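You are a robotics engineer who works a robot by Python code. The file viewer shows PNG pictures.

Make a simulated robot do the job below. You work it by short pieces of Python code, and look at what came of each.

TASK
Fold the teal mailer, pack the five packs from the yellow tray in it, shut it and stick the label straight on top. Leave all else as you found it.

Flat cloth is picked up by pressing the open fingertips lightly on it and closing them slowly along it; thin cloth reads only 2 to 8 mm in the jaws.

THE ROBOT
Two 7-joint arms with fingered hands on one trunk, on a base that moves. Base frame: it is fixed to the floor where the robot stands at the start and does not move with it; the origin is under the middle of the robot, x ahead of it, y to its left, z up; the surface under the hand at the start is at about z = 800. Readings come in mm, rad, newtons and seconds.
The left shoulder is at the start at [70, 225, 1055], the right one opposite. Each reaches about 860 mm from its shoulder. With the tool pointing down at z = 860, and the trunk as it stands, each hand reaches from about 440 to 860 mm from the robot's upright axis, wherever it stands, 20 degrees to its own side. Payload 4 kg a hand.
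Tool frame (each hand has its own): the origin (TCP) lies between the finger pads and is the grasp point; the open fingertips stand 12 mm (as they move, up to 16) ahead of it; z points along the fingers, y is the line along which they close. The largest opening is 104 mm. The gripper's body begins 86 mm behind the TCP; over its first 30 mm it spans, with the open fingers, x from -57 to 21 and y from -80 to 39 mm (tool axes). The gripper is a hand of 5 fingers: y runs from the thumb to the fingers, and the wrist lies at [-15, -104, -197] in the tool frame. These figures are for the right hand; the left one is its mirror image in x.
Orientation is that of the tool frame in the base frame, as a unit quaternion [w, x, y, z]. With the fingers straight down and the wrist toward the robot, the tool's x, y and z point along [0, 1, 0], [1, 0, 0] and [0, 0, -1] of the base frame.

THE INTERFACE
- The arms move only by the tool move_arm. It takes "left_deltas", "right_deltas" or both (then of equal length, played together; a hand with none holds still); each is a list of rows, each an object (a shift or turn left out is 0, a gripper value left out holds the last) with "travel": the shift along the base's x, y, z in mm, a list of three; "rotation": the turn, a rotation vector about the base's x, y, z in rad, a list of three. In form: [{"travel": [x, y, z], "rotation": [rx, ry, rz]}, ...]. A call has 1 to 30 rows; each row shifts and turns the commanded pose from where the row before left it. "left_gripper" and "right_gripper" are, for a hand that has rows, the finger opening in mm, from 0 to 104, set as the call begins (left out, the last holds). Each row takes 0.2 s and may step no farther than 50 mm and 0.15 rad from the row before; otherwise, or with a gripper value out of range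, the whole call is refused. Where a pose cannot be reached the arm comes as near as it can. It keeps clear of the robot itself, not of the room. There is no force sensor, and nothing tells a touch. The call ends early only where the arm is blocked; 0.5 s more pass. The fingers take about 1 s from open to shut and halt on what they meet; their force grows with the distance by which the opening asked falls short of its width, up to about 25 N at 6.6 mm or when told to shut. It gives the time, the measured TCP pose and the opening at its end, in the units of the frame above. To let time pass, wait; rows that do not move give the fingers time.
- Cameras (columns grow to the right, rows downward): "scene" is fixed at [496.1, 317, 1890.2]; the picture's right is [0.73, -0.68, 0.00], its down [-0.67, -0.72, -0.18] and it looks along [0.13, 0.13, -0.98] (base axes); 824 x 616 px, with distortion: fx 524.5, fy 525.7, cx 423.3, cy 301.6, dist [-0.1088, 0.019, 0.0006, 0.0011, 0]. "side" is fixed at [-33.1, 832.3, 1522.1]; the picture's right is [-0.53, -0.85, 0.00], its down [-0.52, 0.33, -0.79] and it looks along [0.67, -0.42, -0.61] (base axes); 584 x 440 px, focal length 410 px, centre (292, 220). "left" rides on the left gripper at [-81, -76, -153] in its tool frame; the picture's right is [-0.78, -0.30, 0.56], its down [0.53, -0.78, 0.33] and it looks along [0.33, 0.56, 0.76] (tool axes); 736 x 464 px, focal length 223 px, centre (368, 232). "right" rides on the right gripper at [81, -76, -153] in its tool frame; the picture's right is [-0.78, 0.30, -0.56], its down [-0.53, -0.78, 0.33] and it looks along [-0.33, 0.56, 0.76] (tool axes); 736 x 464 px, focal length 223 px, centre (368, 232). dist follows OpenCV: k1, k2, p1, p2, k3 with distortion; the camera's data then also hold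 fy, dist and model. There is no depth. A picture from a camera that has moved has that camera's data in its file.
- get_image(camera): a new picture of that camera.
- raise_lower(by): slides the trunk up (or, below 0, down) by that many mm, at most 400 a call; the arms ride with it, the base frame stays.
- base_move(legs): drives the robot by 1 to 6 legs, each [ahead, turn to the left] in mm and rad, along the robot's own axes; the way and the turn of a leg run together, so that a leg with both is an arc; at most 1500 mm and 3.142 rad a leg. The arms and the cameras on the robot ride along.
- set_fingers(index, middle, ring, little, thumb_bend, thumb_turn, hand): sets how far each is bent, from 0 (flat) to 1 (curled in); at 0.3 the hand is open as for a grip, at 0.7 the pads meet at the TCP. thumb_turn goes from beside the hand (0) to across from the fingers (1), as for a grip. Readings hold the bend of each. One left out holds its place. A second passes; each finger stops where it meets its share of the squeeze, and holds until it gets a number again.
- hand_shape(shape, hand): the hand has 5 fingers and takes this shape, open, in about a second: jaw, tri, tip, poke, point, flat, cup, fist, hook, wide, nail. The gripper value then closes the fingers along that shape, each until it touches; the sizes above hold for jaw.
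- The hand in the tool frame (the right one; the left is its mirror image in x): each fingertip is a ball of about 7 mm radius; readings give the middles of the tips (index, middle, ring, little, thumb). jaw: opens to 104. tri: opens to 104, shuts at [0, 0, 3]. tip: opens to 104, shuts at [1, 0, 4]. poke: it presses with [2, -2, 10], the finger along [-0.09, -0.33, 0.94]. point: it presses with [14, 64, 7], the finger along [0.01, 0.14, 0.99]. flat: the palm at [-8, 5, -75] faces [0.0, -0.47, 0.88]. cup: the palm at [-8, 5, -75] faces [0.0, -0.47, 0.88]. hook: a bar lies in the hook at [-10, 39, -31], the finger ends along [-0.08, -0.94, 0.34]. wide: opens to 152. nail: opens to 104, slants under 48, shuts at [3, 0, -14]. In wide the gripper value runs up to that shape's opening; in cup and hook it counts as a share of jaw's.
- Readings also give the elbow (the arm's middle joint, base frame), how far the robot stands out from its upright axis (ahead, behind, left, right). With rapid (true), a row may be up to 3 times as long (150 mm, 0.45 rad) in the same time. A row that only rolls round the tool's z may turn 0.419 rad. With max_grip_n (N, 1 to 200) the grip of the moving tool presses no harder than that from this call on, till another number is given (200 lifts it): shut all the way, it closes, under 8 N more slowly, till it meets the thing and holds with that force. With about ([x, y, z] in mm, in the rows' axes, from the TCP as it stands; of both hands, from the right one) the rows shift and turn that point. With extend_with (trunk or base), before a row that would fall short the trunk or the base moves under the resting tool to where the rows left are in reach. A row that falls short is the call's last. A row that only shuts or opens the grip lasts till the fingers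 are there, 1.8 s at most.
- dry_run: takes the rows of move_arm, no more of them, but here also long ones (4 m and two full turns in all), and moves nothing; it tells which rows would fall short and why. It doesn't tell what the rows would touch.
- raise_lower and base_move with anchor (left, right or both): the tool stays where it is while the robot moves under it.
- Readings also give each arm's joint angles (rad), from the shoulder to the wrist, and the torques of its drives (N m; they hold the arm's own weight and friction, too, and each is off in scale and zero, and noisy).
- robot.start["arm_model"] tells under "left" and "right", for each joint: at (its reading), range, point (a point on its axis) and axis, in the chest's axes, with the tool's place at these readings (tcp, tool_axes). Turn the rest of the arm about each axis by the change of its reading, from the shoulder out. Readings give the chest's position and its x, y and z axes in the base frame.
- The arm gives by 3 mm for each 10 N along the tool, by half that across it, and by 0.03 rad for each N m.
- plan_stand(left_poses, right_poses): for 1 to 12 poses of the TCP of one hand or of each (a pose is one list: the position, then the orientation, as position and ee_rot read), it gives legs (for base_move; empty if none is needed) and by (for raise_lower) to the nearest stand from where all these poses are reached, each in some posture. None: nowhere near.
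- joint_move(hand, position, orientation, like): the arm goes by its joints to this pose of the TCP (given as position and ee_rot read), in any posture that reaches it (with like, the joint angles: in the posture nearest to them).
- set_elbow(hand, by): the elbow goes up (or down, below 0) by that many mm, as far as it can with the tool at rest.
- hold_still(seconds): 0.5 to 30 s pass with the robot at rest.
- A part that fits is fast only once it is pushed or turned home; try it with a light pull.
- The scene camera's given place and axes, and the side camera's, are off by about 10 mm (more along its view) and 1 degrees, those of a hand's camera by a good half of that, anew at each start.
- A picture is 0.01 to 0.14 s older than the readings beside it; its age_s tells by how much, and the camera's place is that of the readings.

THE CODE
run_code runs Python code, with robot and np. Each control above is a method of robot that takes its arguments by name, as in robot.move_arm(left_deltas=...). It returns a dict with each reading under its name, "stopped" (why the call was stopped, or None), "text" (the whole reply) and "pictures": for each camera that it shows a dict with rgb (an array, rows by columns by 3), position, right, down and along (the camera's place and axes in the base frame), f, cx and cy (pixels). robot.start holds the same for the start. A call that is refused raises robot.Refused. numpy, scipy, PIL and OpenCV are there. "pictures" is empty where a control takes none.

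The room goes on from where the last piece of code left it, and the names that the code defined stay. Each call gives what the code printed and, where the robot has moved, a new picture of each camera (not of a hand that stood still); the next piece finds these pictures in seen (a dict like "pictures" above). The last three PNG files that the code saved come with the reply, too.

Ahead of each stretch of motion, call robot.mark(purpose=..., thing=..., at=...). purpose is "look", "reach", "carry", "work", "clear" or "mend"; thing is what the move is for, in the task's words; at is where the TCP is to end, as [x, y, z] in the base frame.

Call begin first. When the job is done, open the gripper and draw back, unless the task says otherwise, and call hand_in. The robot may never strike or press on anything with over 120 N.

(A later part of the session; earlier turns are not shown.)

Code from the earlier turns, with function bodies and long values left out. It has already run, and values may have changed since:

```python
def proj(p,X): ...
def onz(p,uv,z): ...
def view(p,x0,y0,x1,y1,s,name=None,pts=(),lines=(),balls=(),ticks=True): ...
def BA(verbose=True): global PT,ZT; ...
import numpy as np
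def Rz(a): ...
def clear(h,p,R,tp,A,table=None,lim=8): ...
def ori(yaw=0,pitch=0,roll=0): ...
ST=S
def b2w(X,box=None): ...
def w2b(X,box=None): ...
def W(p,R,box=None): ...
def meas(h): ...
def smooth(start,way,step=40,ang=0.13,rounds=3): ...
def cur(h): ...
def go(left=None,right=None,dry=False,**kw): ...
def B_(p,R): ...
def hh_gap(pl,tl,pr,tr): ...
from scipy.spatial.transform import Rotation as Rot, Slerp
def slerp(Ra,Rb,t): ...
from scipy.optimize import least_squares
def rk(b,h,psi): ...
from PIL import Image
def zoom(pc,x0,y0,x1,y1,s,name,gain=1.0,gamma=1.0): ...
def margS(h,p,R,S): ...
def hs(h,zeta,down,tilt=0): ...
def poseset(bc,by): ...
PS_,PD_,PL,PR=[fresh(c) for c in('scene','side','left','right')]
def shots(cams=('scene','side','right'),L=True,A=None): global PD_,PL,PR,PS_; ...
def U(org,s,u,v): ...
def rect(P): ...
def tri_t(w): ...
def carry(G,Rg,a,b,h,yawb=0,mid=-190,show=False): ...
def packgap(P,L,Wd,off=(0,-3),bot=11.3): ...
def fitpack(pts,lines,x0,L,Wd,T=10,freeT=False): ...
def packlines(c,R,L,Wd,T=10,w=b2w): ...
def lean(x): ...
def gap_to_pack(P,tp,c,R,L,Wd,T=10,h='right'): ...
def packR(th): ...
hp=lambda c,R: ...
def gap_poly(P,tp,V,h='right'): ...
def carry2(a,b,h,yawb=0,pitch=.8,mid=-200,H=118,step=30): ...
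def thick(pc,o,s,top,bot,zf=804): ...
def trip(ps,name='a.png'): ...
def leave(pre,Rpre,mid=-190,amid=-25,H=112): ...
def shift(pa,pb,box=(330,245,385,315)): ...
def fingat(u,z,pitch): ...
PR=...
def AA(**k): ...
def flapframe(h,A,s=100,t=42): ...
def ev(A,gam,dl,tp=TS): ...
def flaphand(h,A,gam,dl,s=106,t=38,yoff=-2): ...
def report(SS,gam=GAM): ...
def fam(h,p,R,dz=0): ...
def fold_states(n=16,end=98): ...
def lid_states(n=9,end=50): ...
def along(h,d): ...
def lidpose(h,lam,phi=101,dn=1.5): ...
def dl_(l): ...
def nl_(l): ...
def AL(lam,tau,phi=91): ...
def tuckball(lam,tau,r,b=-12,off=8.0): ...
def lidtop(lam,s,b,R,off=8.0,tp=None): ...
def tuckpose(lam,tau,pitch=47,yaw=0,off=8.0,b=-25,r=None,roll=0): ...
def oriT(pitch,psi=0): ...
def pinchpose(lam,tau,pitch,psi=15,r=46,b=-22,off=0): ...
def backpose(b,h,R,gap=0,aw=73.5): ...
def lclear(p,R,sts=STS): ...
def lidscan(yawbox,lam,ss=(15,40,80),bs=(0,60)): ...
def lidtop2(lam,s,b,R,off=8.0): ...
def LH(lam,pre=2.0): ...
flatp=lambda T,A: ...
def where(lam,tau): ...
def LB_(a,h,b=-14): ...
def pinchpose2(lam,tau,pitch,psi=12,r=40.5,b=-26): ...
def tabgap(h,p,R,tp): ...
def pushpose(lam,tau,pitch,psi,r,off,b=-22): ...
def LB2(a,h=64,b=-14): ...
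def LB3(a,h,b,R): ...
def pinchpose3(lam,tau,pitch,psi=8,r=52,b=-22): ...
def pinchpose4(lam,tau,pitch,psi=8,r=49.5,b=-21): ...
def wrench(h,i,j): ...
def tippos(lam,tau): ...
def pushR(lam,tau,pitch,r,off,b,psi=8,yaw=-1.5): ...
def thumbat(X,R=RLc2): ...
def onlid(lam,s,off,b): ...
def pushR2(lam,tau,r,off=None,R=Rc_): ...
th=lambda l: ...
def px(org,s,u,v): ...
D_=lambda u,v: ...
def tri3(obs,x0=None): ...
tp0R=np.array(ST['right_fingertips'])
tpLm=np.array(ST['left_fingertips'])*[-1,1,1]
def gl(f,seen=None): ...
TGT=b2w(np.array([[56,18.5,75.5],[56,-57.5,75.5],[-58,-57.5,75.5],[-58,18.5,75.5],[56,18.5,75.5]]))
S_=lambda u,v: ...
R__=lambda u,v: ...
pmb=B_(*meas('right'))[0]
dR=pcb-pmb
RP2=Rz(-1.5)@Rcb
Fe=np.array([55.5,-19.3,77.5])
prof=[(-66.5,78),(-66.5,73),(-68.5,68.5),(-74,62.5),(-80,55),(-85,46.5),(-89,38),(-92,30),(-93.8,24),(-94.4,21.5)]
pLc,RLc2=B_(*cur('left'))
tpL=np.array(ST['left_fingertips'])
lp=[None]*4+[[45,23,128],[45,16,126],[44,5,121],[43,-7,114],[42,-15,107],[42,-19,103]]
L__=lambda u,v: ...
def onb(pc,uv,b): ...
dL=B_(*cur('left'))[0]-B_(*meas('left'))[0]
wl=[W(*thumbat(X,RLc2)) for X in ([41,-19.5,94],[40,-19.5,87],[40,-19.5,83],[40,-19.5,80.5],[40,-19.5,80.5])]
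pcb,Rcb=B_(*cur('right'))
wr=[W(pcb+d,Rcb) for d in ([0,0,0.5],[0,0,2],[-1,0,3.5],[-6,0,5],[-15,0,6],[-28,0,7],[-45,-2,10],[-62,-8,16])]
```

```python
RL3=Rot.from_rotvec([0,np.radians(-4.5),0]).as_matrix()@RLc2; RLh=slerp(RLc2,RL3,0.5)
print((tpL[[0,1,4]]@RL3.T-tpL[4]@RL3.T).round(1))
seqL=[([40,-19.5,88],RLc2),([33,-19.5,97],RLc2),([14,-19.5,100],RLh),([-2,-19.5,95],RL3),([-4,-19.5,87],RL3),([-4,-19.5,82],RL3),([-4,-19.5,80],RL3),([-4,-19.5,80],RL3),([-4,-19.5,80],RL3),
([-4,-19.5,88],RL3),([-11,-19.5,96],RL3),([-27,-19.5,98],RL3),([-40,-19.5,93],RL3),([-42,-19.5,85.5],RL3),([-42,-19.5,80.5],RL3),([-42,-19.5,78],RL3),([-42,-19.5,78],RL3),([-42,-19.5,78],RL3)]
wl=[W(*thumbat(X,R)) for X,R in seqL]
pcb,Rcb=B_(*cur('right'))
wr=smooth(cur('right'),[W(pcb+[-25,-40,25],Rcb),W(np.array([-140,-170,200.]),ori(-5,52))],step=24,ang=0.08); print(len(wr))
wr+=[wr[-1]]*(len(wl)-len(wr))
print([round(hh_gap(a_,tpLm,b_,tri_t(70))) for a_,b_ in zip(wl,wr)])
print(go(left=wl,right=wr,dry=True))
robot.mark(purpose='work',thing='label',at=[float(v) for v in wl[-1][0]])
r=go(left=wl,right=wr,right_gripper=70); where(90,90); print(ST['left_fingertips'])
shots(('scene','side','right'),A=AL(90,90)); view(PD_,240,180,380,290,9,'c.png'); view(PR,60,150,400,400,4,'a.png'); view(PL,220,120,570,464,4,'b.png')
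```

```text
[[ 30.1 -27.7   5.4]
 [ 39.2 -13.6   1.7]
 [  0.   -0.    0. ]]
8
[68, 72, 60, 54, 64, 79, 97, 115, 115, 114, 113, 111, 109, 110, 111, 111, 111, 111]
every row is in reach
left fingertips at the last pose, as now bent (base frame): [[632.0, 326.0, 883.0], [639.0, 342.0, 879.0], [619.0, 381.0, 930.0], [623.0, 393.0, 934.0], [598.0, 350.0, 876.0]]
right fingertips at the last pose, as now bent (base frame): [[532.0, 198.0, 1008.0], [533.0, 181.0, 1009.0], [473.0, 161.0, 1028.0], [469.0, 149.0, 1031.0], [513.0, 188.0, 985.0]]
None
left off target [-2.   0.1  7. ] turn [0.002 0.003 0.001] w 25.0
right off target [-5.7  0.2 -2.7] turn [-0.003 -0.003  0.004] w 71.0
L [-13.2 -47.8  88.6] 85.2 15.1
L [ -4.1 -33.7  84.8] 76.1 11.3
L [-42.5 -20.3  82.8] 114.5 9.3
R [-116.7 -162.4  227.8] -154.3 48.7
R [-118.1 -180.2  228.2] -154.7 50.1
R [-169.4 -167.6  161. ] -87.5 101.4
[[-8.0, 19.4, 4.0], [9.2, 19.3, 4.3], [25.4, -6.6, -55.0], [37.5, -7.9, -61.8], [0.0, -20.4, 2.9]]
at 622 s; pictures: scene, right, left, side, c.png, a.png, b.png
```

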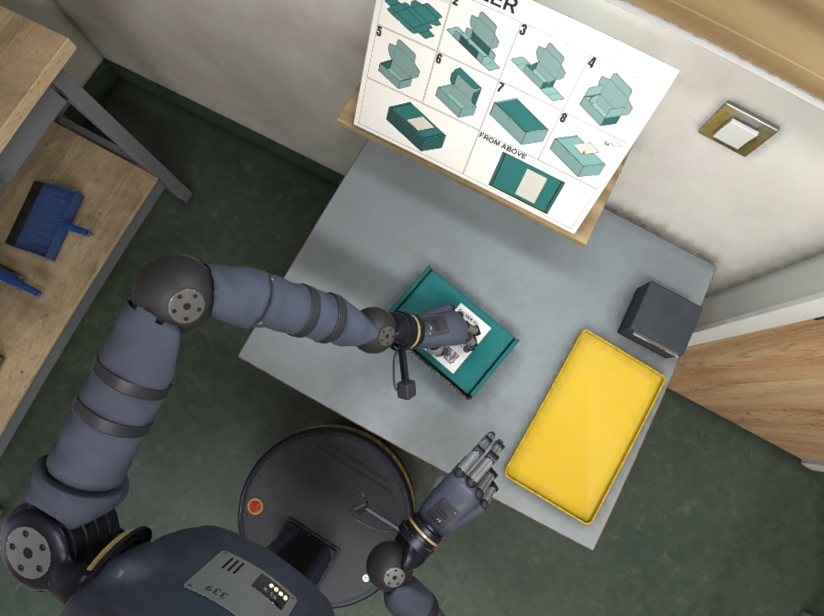

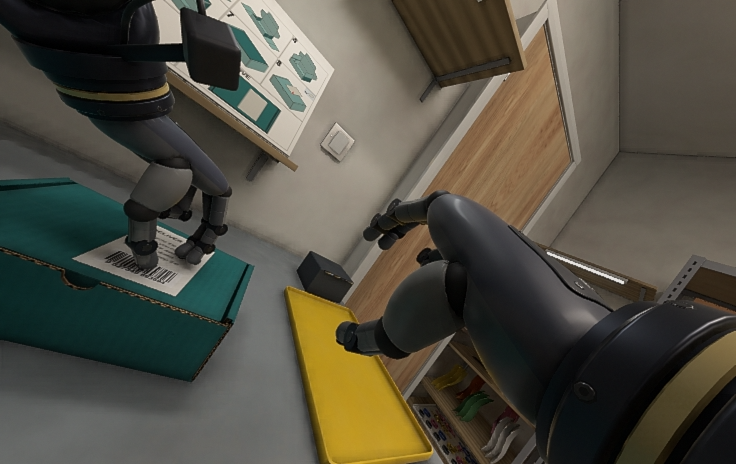

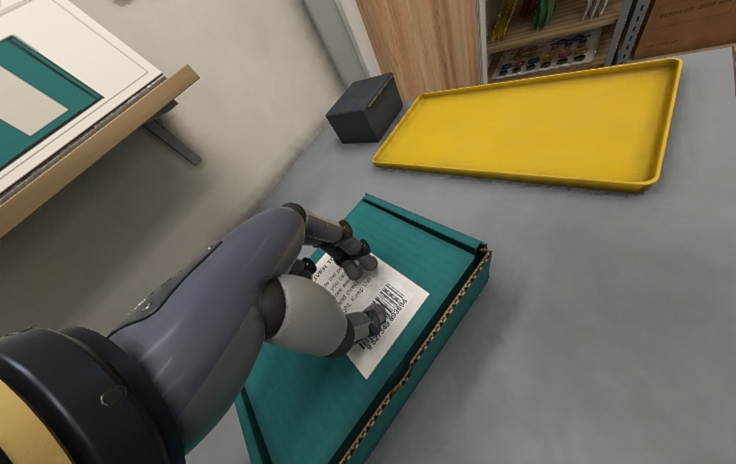

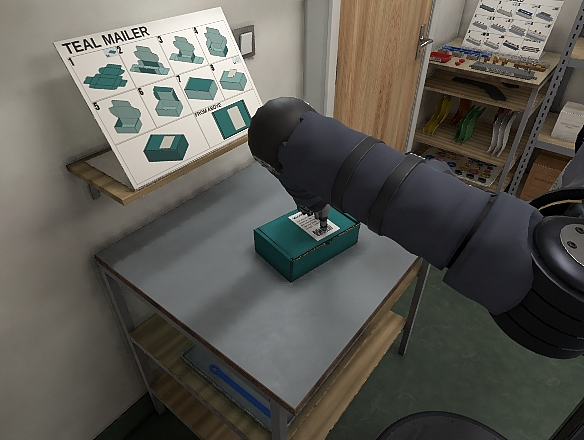

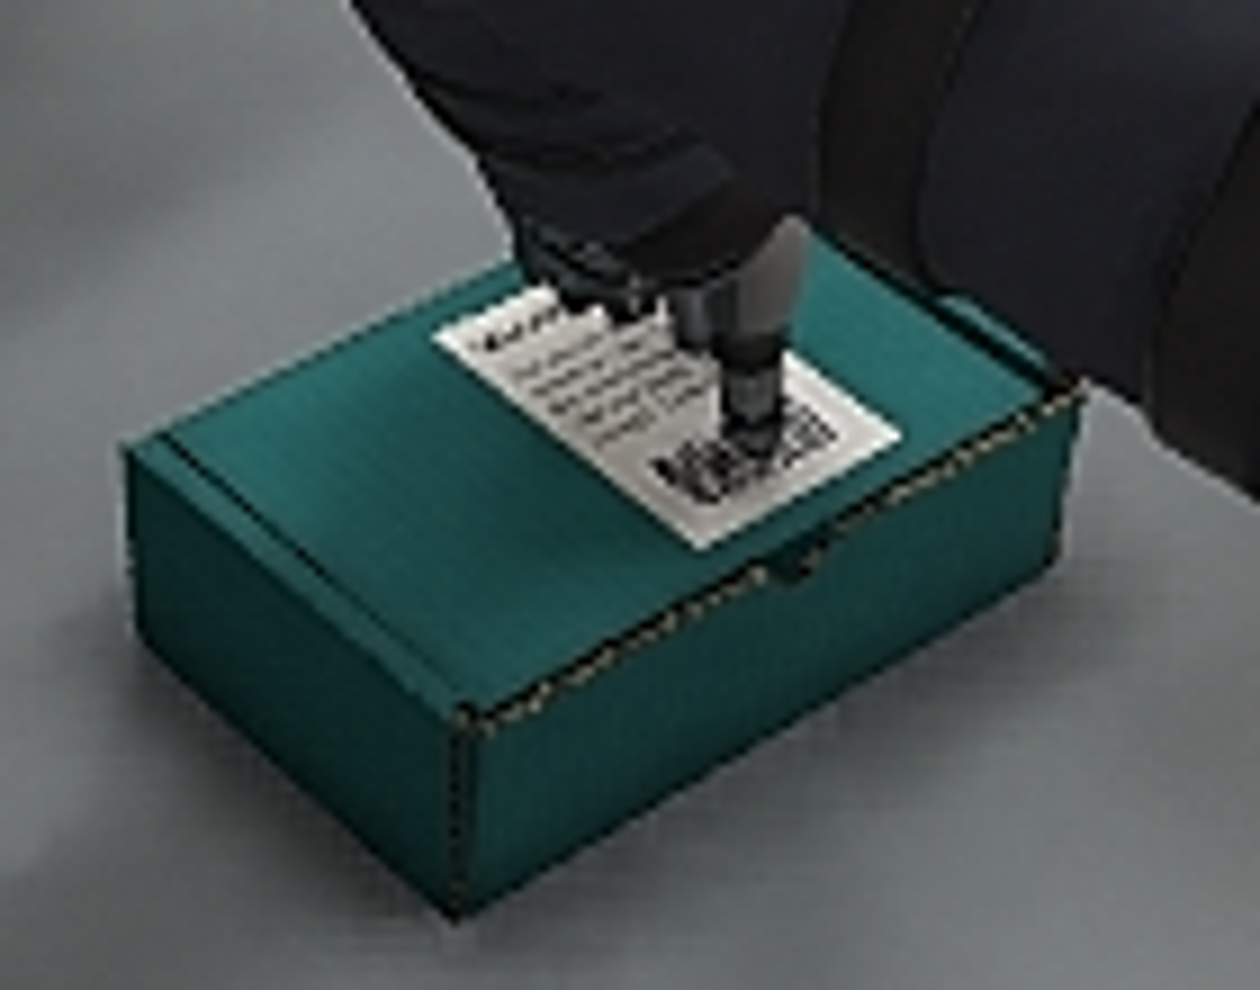

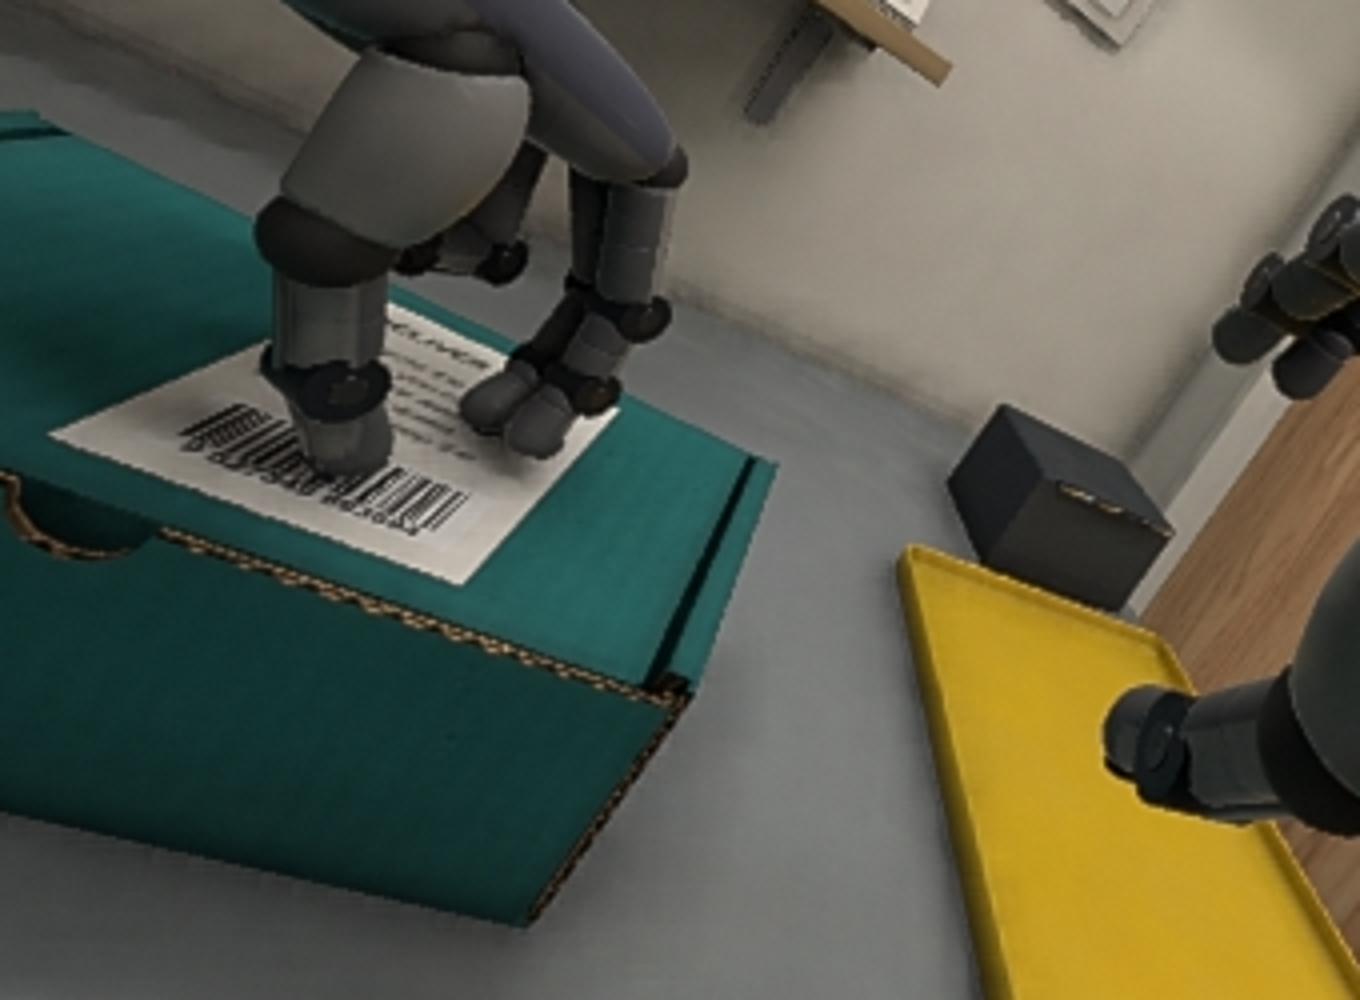

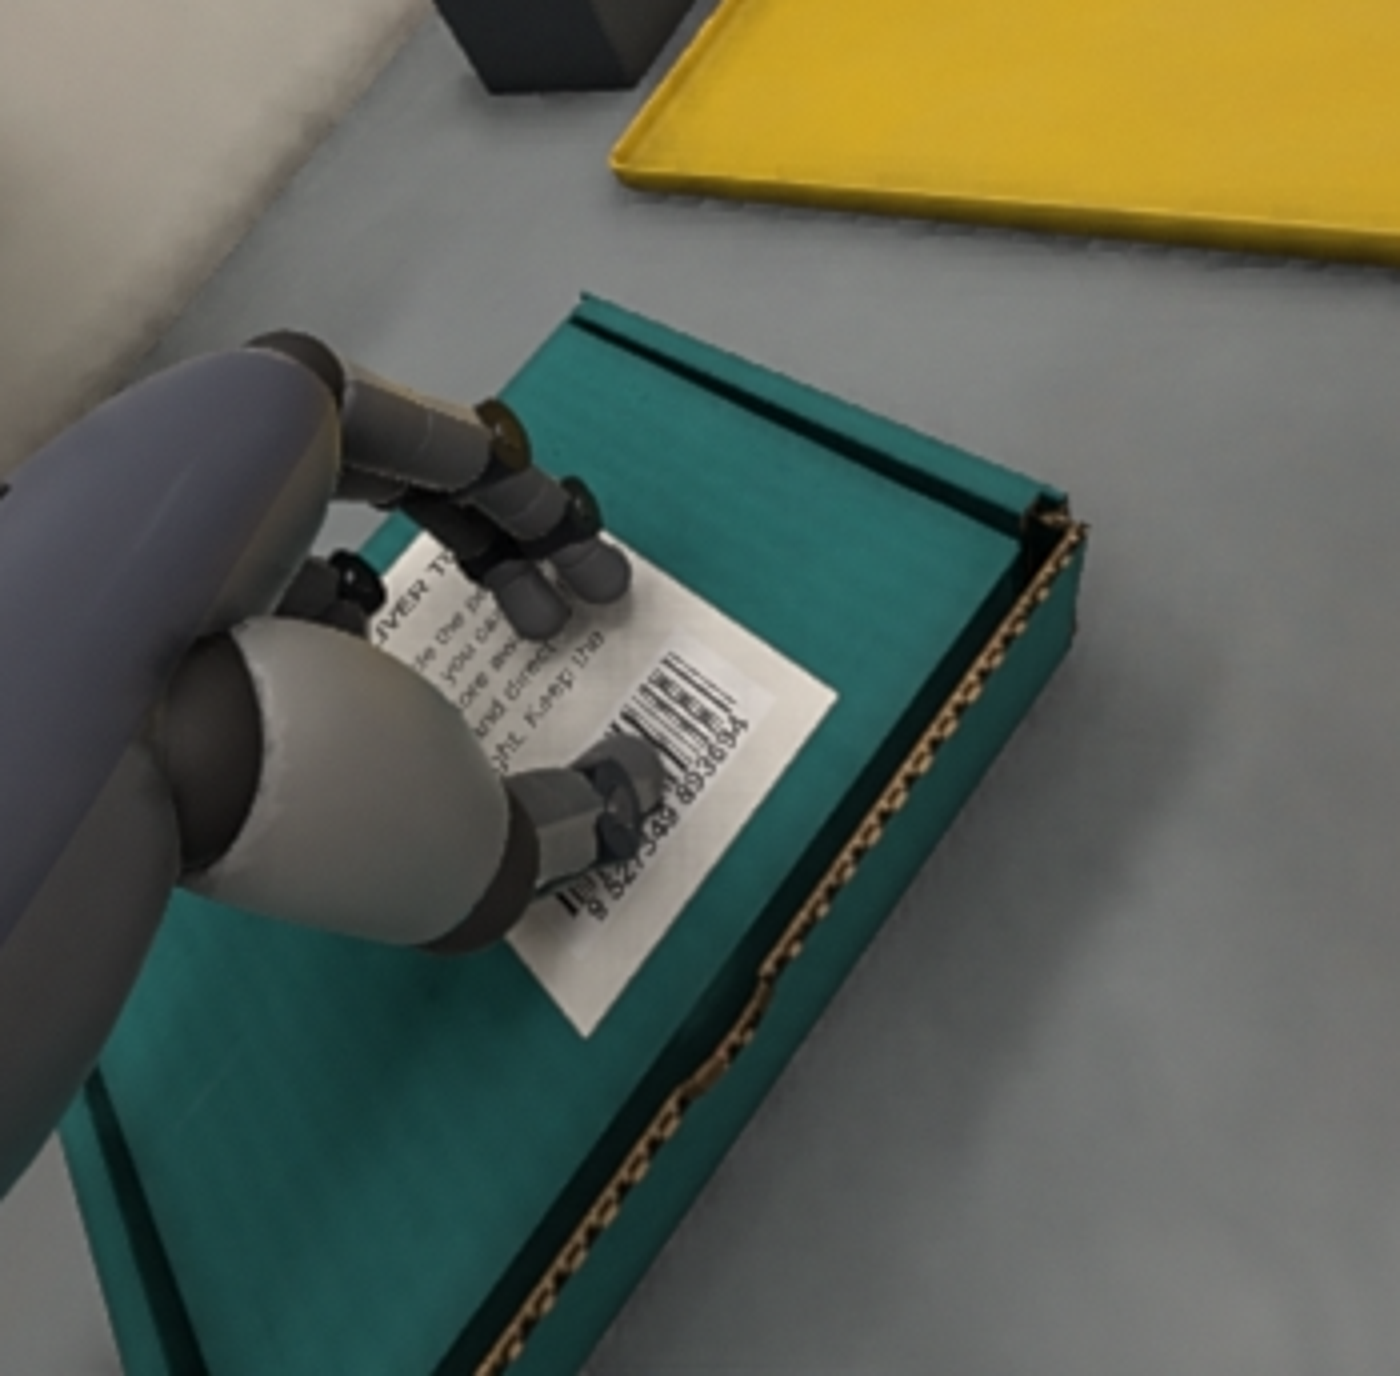

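```python
pLc,RLn=B_(*cur('left'))
wl=[W(pLc+d,RLn) for d in ([0,0,8],[0,1,20],[-2,6,35],[-5,16,52])]
robot.mark(purpose='clear',thing='label',at=[float(v) for v in wl[-1][0]])
r=go(left=wl); where(90,90)
shots(('scene','side','right'),A=AL(90,90)); view(PD_,240,180,380,290,9,'c.png'); view(PR,0,160,280,390,5,'a.png'); view(PL,260,160,560,420,5,'b.png')
```

```text
left off target [-0.9 -0.2  1.9] turn [ 0.001 -0.002  0.   ] w 26.1
L [-17.3 -32.2 135.6] 89.3 62.1
L [ -8.1 -18.1 131.8] 80.1 58.3
L [-46.8  -4.3 129.7] 118.8 56.2
R [-113.3 -161.2  227.8] -154.3 45.3
R [-114.8 -179.   228.2] -154.7 46.8
R [-166.1 -166.3  161. ] -87.5 98.1
at 623 s; pictures: scene, left, side, c.png, a.png, b.png
```

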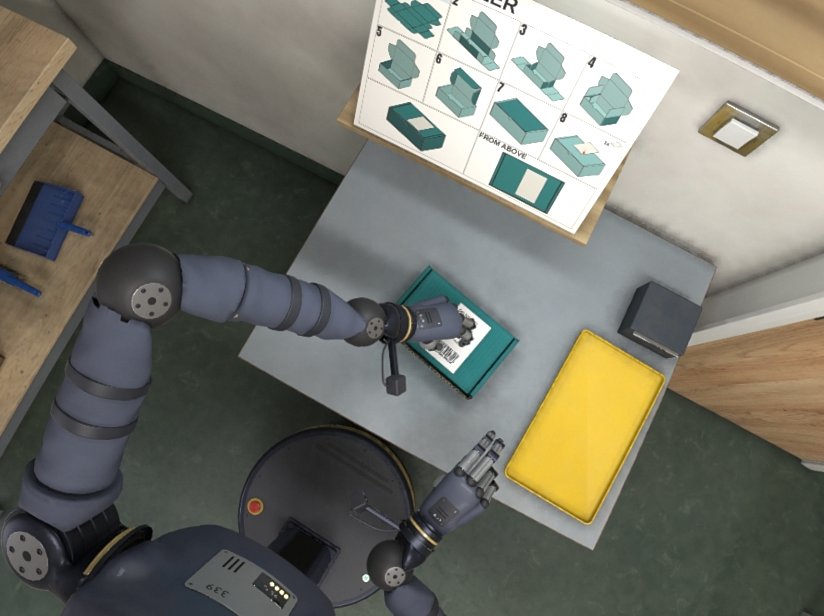

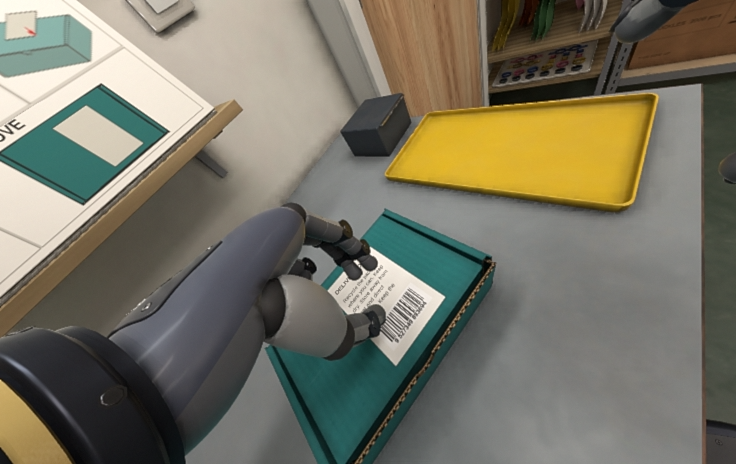

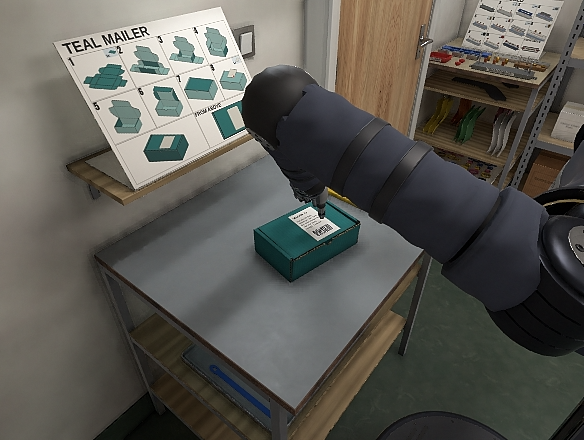

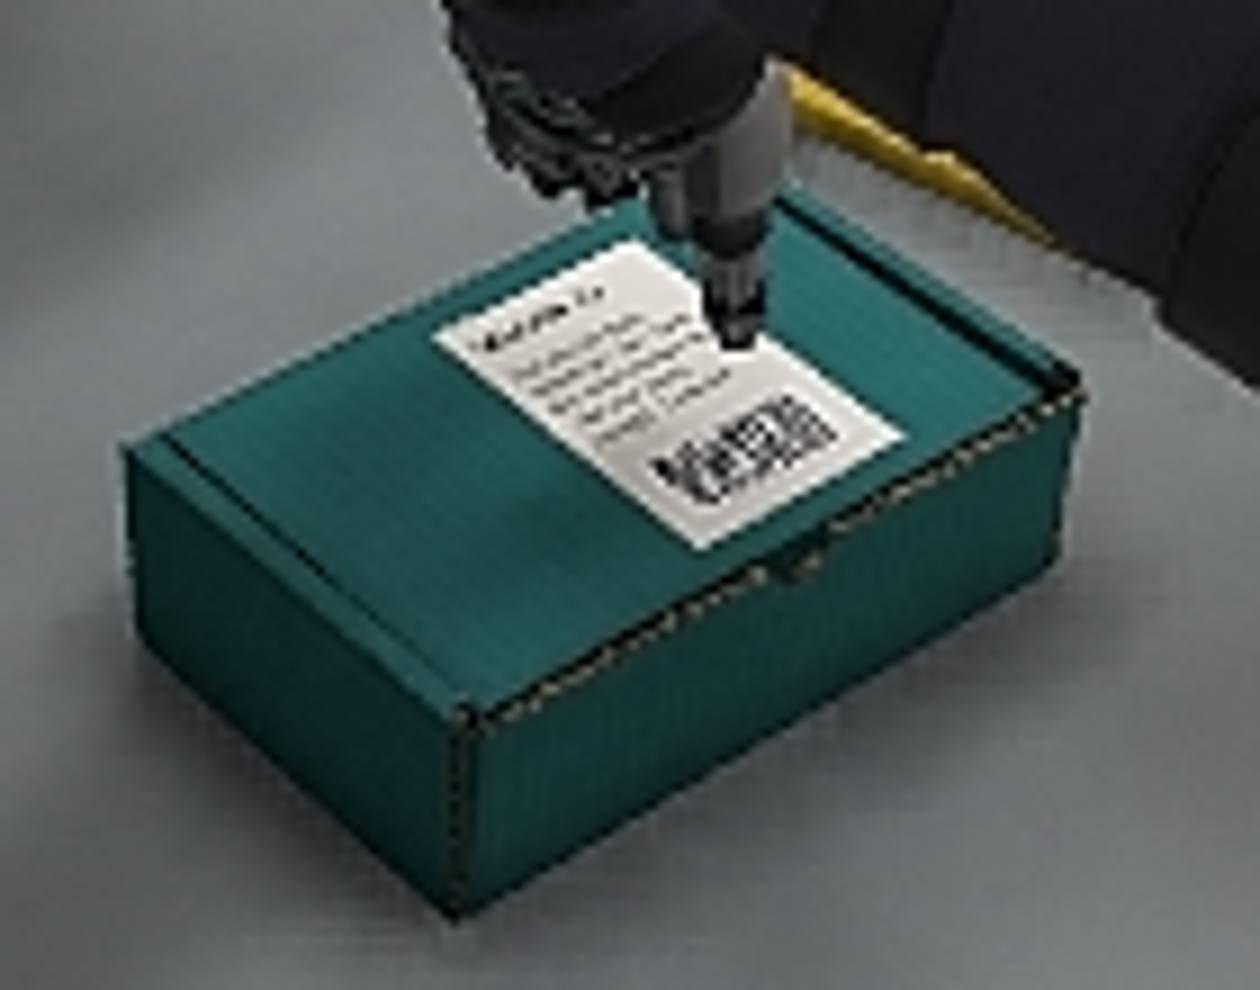

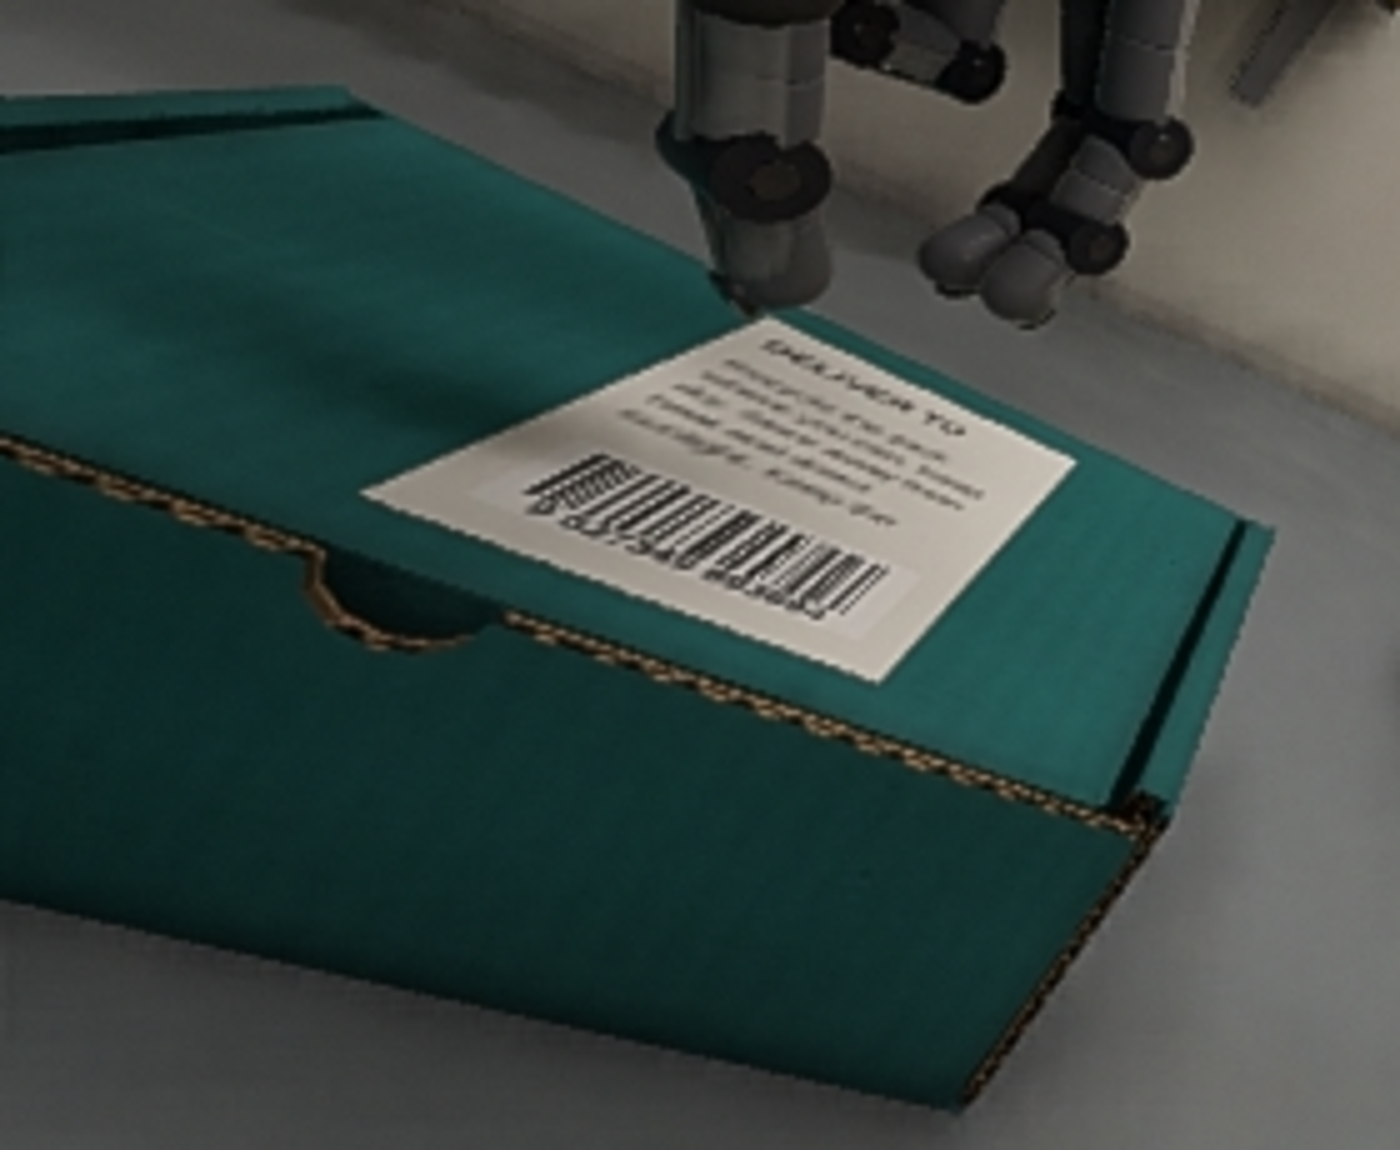

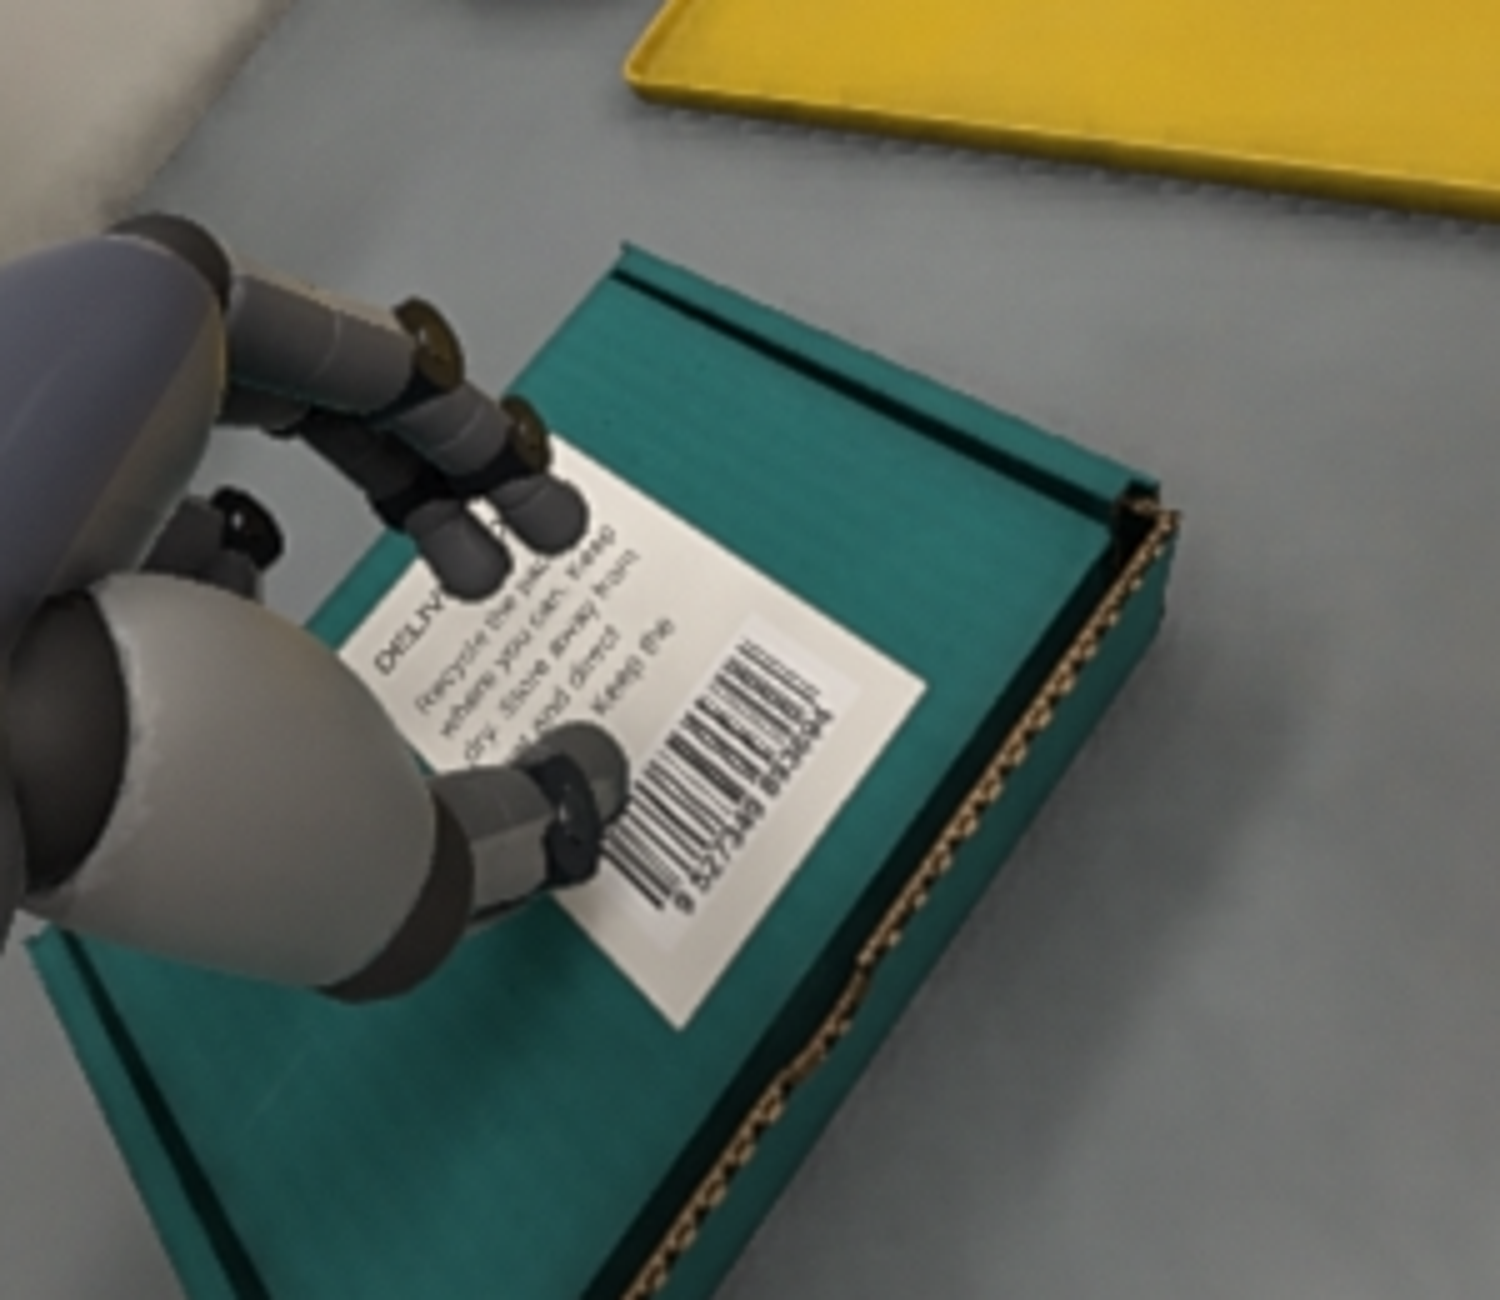

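```python
pLc,RLn=B_(*cur('left'))
wl=smooth(cur('left'),[W(pLc+[-15,45,35],RLn),W(np.array([-70,185,205.]),slerp(RLn,ori(-30,20),0.8))],step=32,ang=0.08)
print(len(wl),go(left=wl,dry=True))
robot.mark(purpose='clear',thing='teal mailer',at=[float(v) for v in wl[-1][0]])
r=go(left=wl,left_gripper=70)
shots(('scene','side','right'),A=AL(90,90)); view(PS_,360,250,540,420,8,'a.png')
s0=robot.start['pictures']
im=np.concatenate([np.asarray(s0['scene']['rgb']),np.asarray(PS_['rgb'])],1).astype(np.uint8); Image.fromarray(im).save('b.png')
im=np.concatenate([np.asarray(s0['side']['rgb']),np.asarray(PD_['rgb'])],1).astype(np.uint8); Image.fromarray(im).resize((1752,660)).save('c.png')
```

```text
every row is in reach
left fingertips at the last pose, as now bent (base frame): [[556.0, 534.0, 1008.0], [563.0, 550.0, 1008.0], [530.0, 583.0, 1055.0], [531.0, 596.0, 1061.0], [523.0, 557.0, 997.0]]
7 None
left off target [-0.5  1.4  1.2] turn [ 0.003 -0.002 -0.002] w 70.7
at 625 s; pictures: scene, left, side, a.png, b.png, c.png
```

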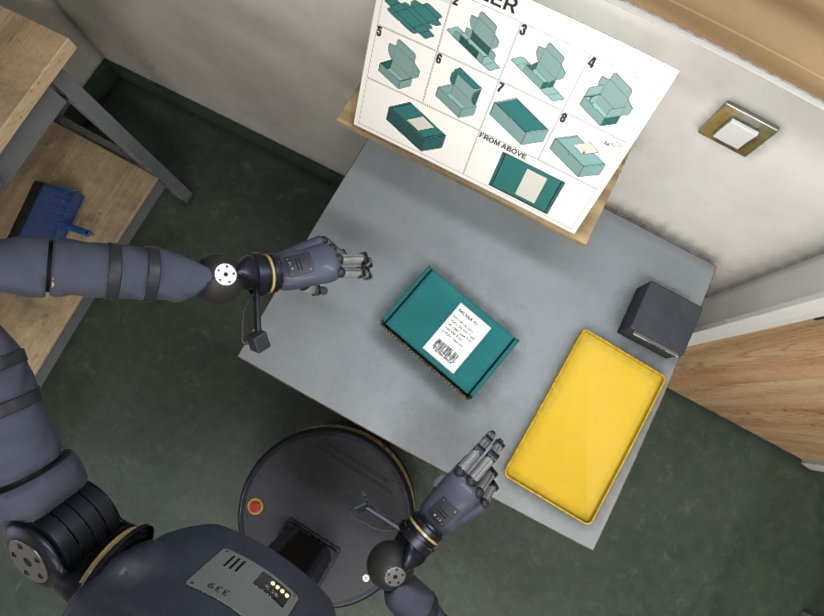

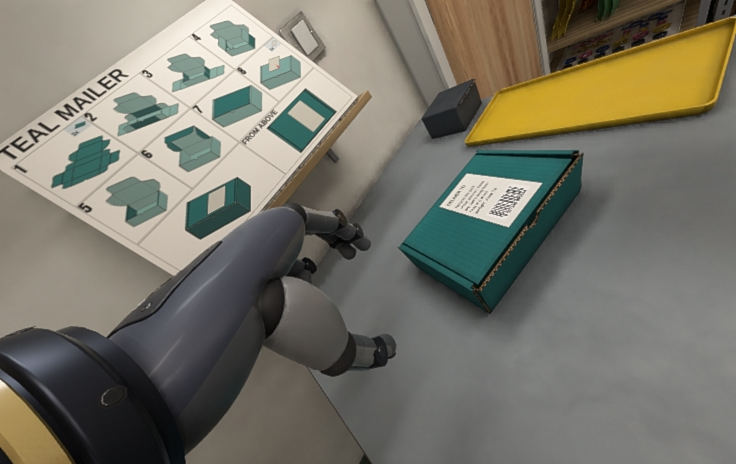

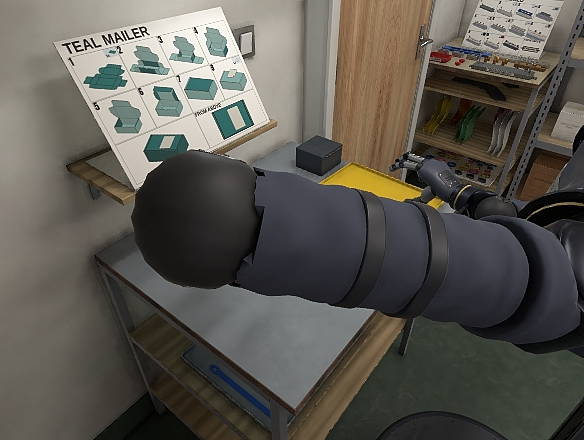

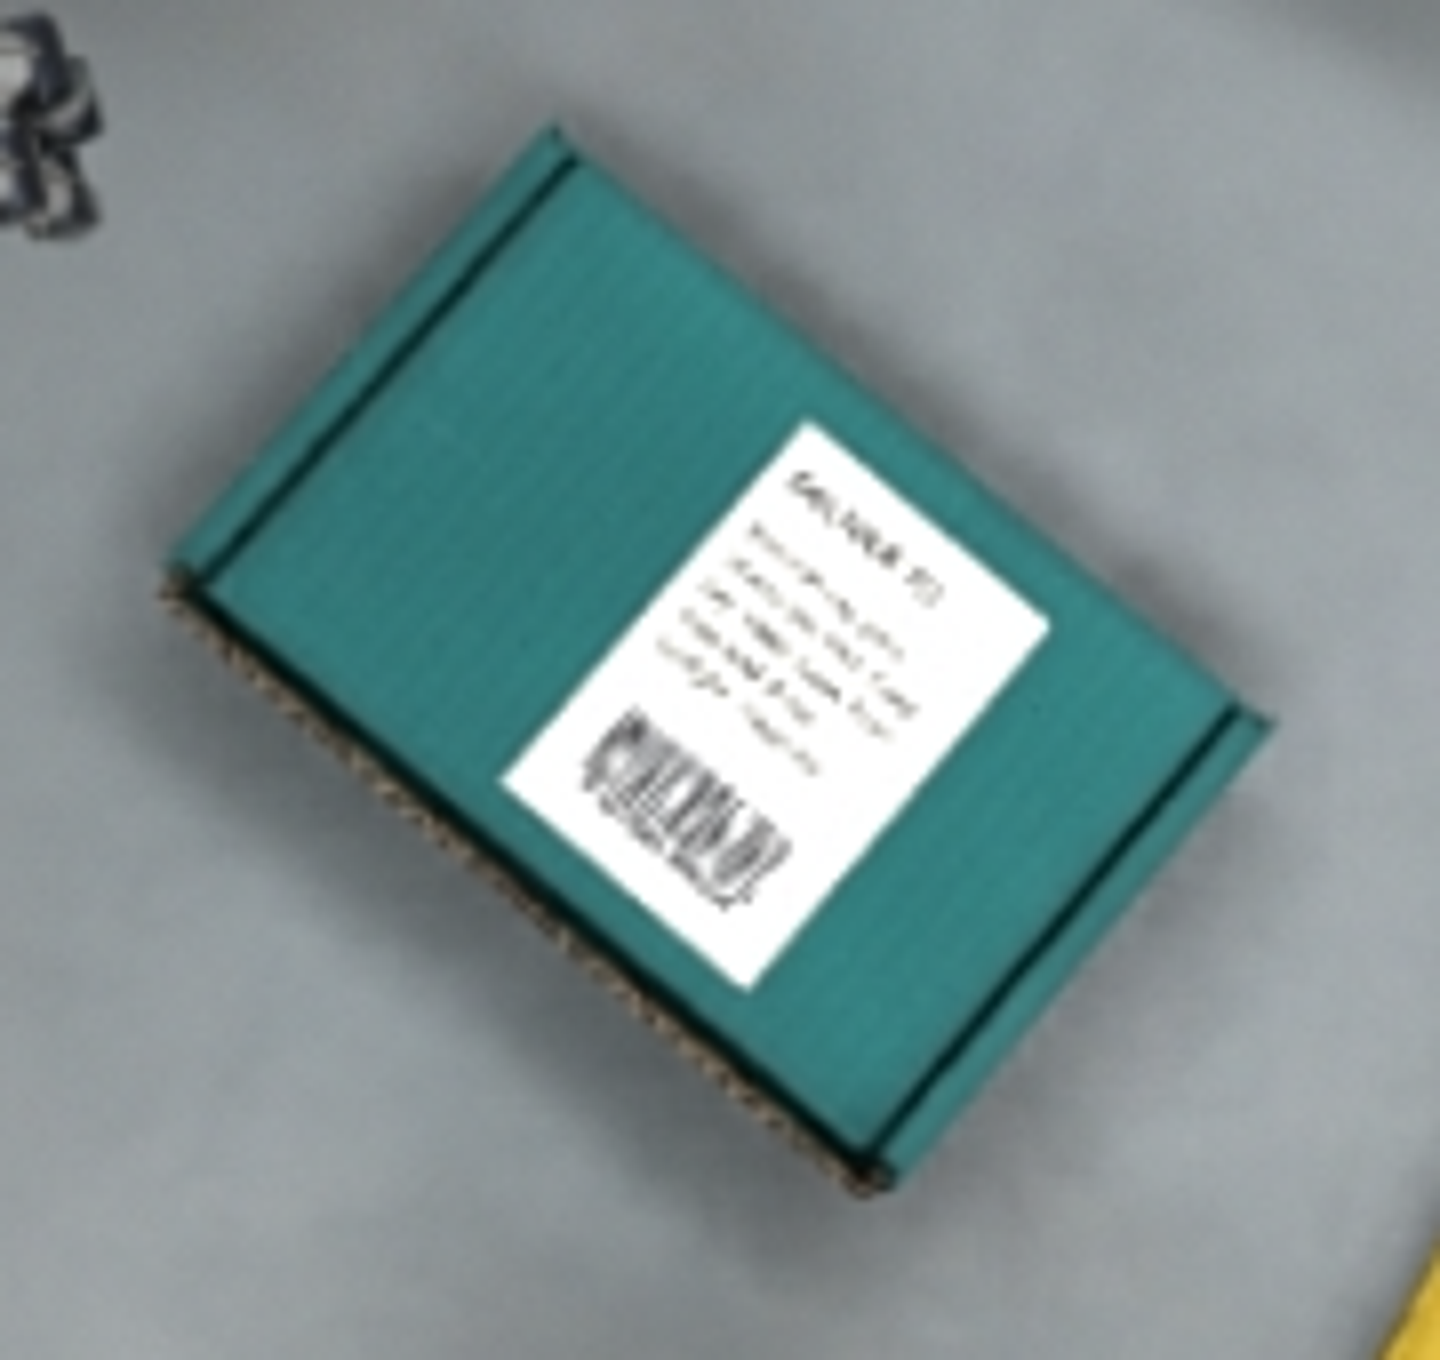

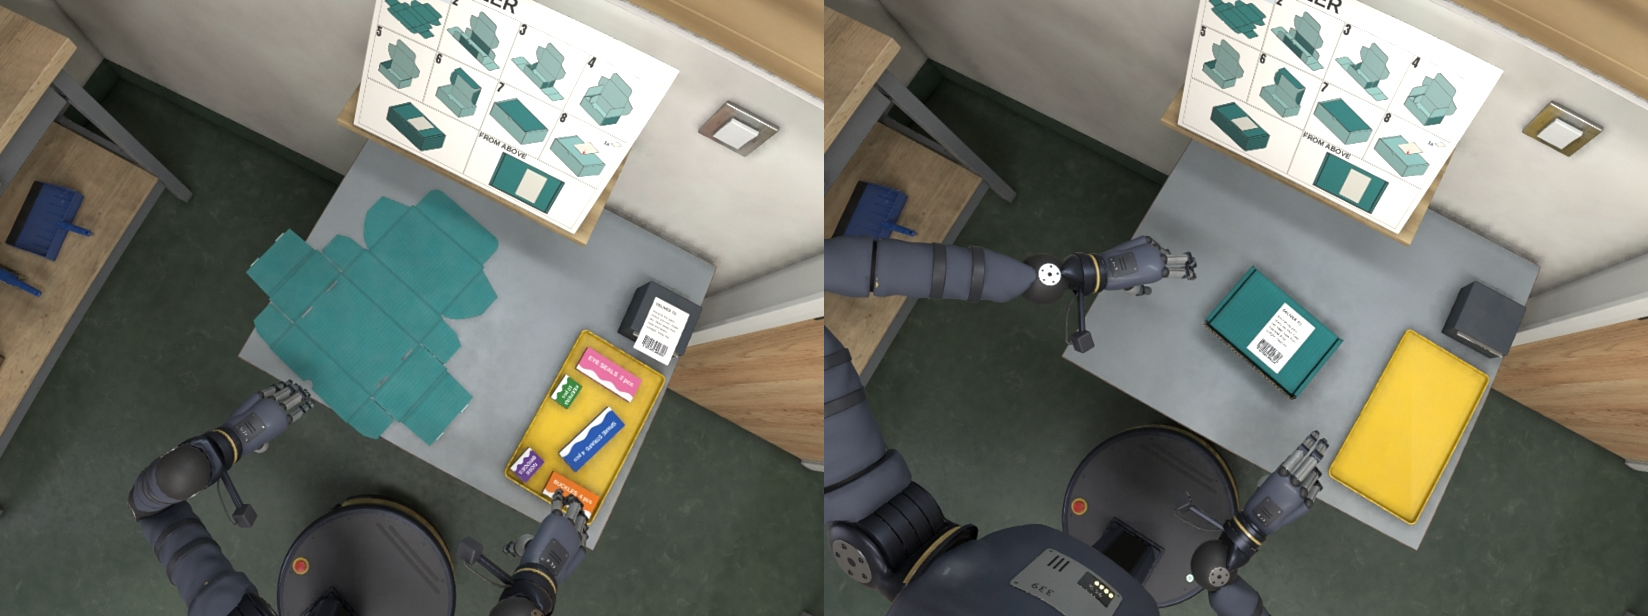

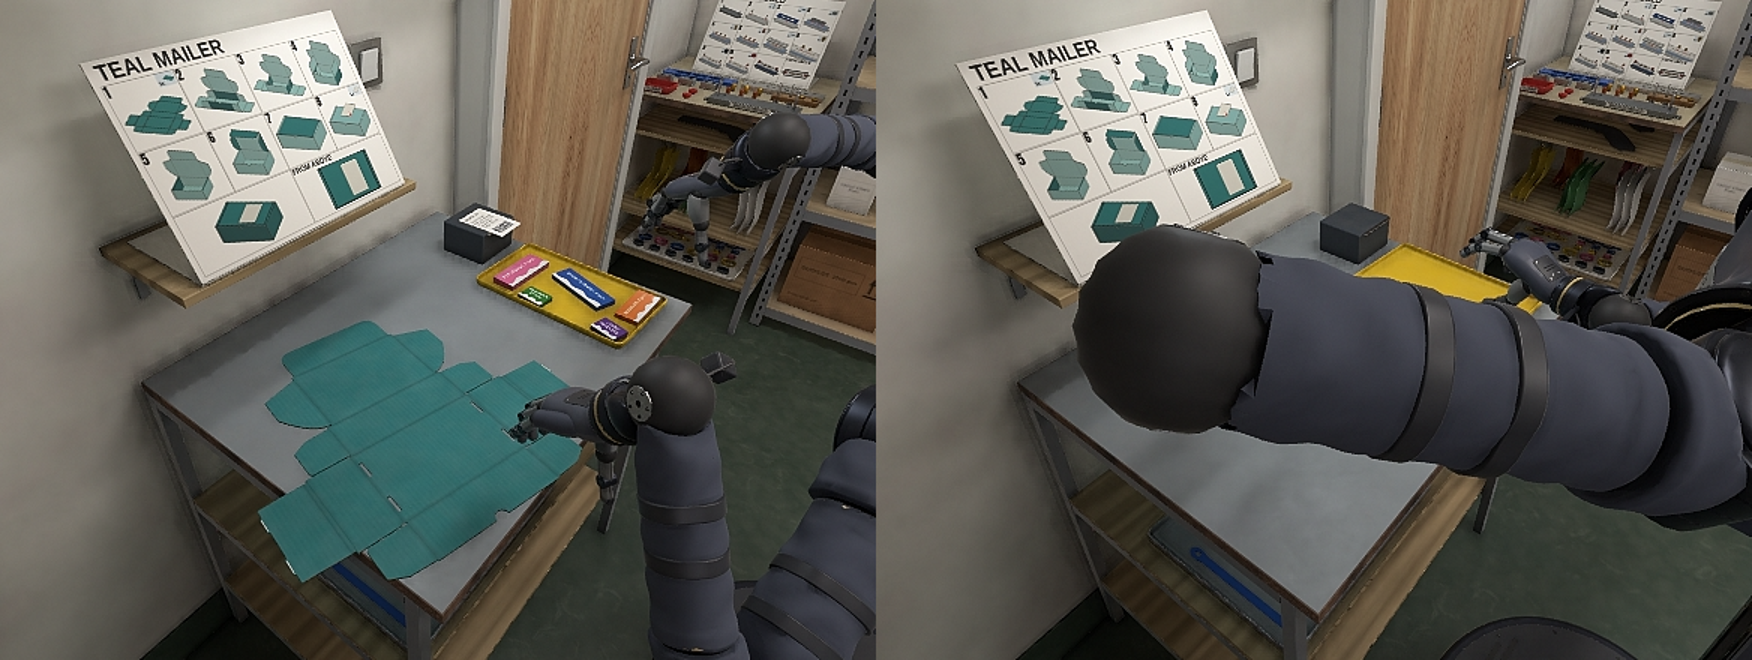

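```python
g=lambda u,v:w2b(np.ravel(onz(PS_,px((360,250),8,u,v),ZT+74)))[:2]
lid=np.array([g(580,163),g(1228,703),g(866,1158),g(210,597)]); lab=np.array([g(808,420),g(1051,626),g(749,992),g(499,780)])
an=lambda V:np.degrees(np.mean([np.arctan2(*(V[0]-V[3])[::-1]),np.arctan2(*(V[1]-V[2])[::-1]),np.arctan2(*(V[0]-V[1])[::-1])-np.pi/2,np.arctan2(*(V[3]-V[2])[::-1])-np.pi/2]))
print(lid.round(1),lab.round(1)); print('skew',round(an(lab)-an(lid),2),'centre offset',(lab.mean(0)-lid.mean(0)).round(1))
view(PL,380,130,600,325,6,'a.png')
```

```text
[[  67.3  102.5]
 [  64.1 -102.5]
 [ -75.6 -102.8]
 [ -72.7  102.7]] [[ 53.2  19. ]
 [ 51.5 -57.9]
 [-63.  -56.9]
 [-62.1  20.9]]
skew -0.44 centre offset [ -0.9 -18.7]
at 625 s; pictures: a.png
```

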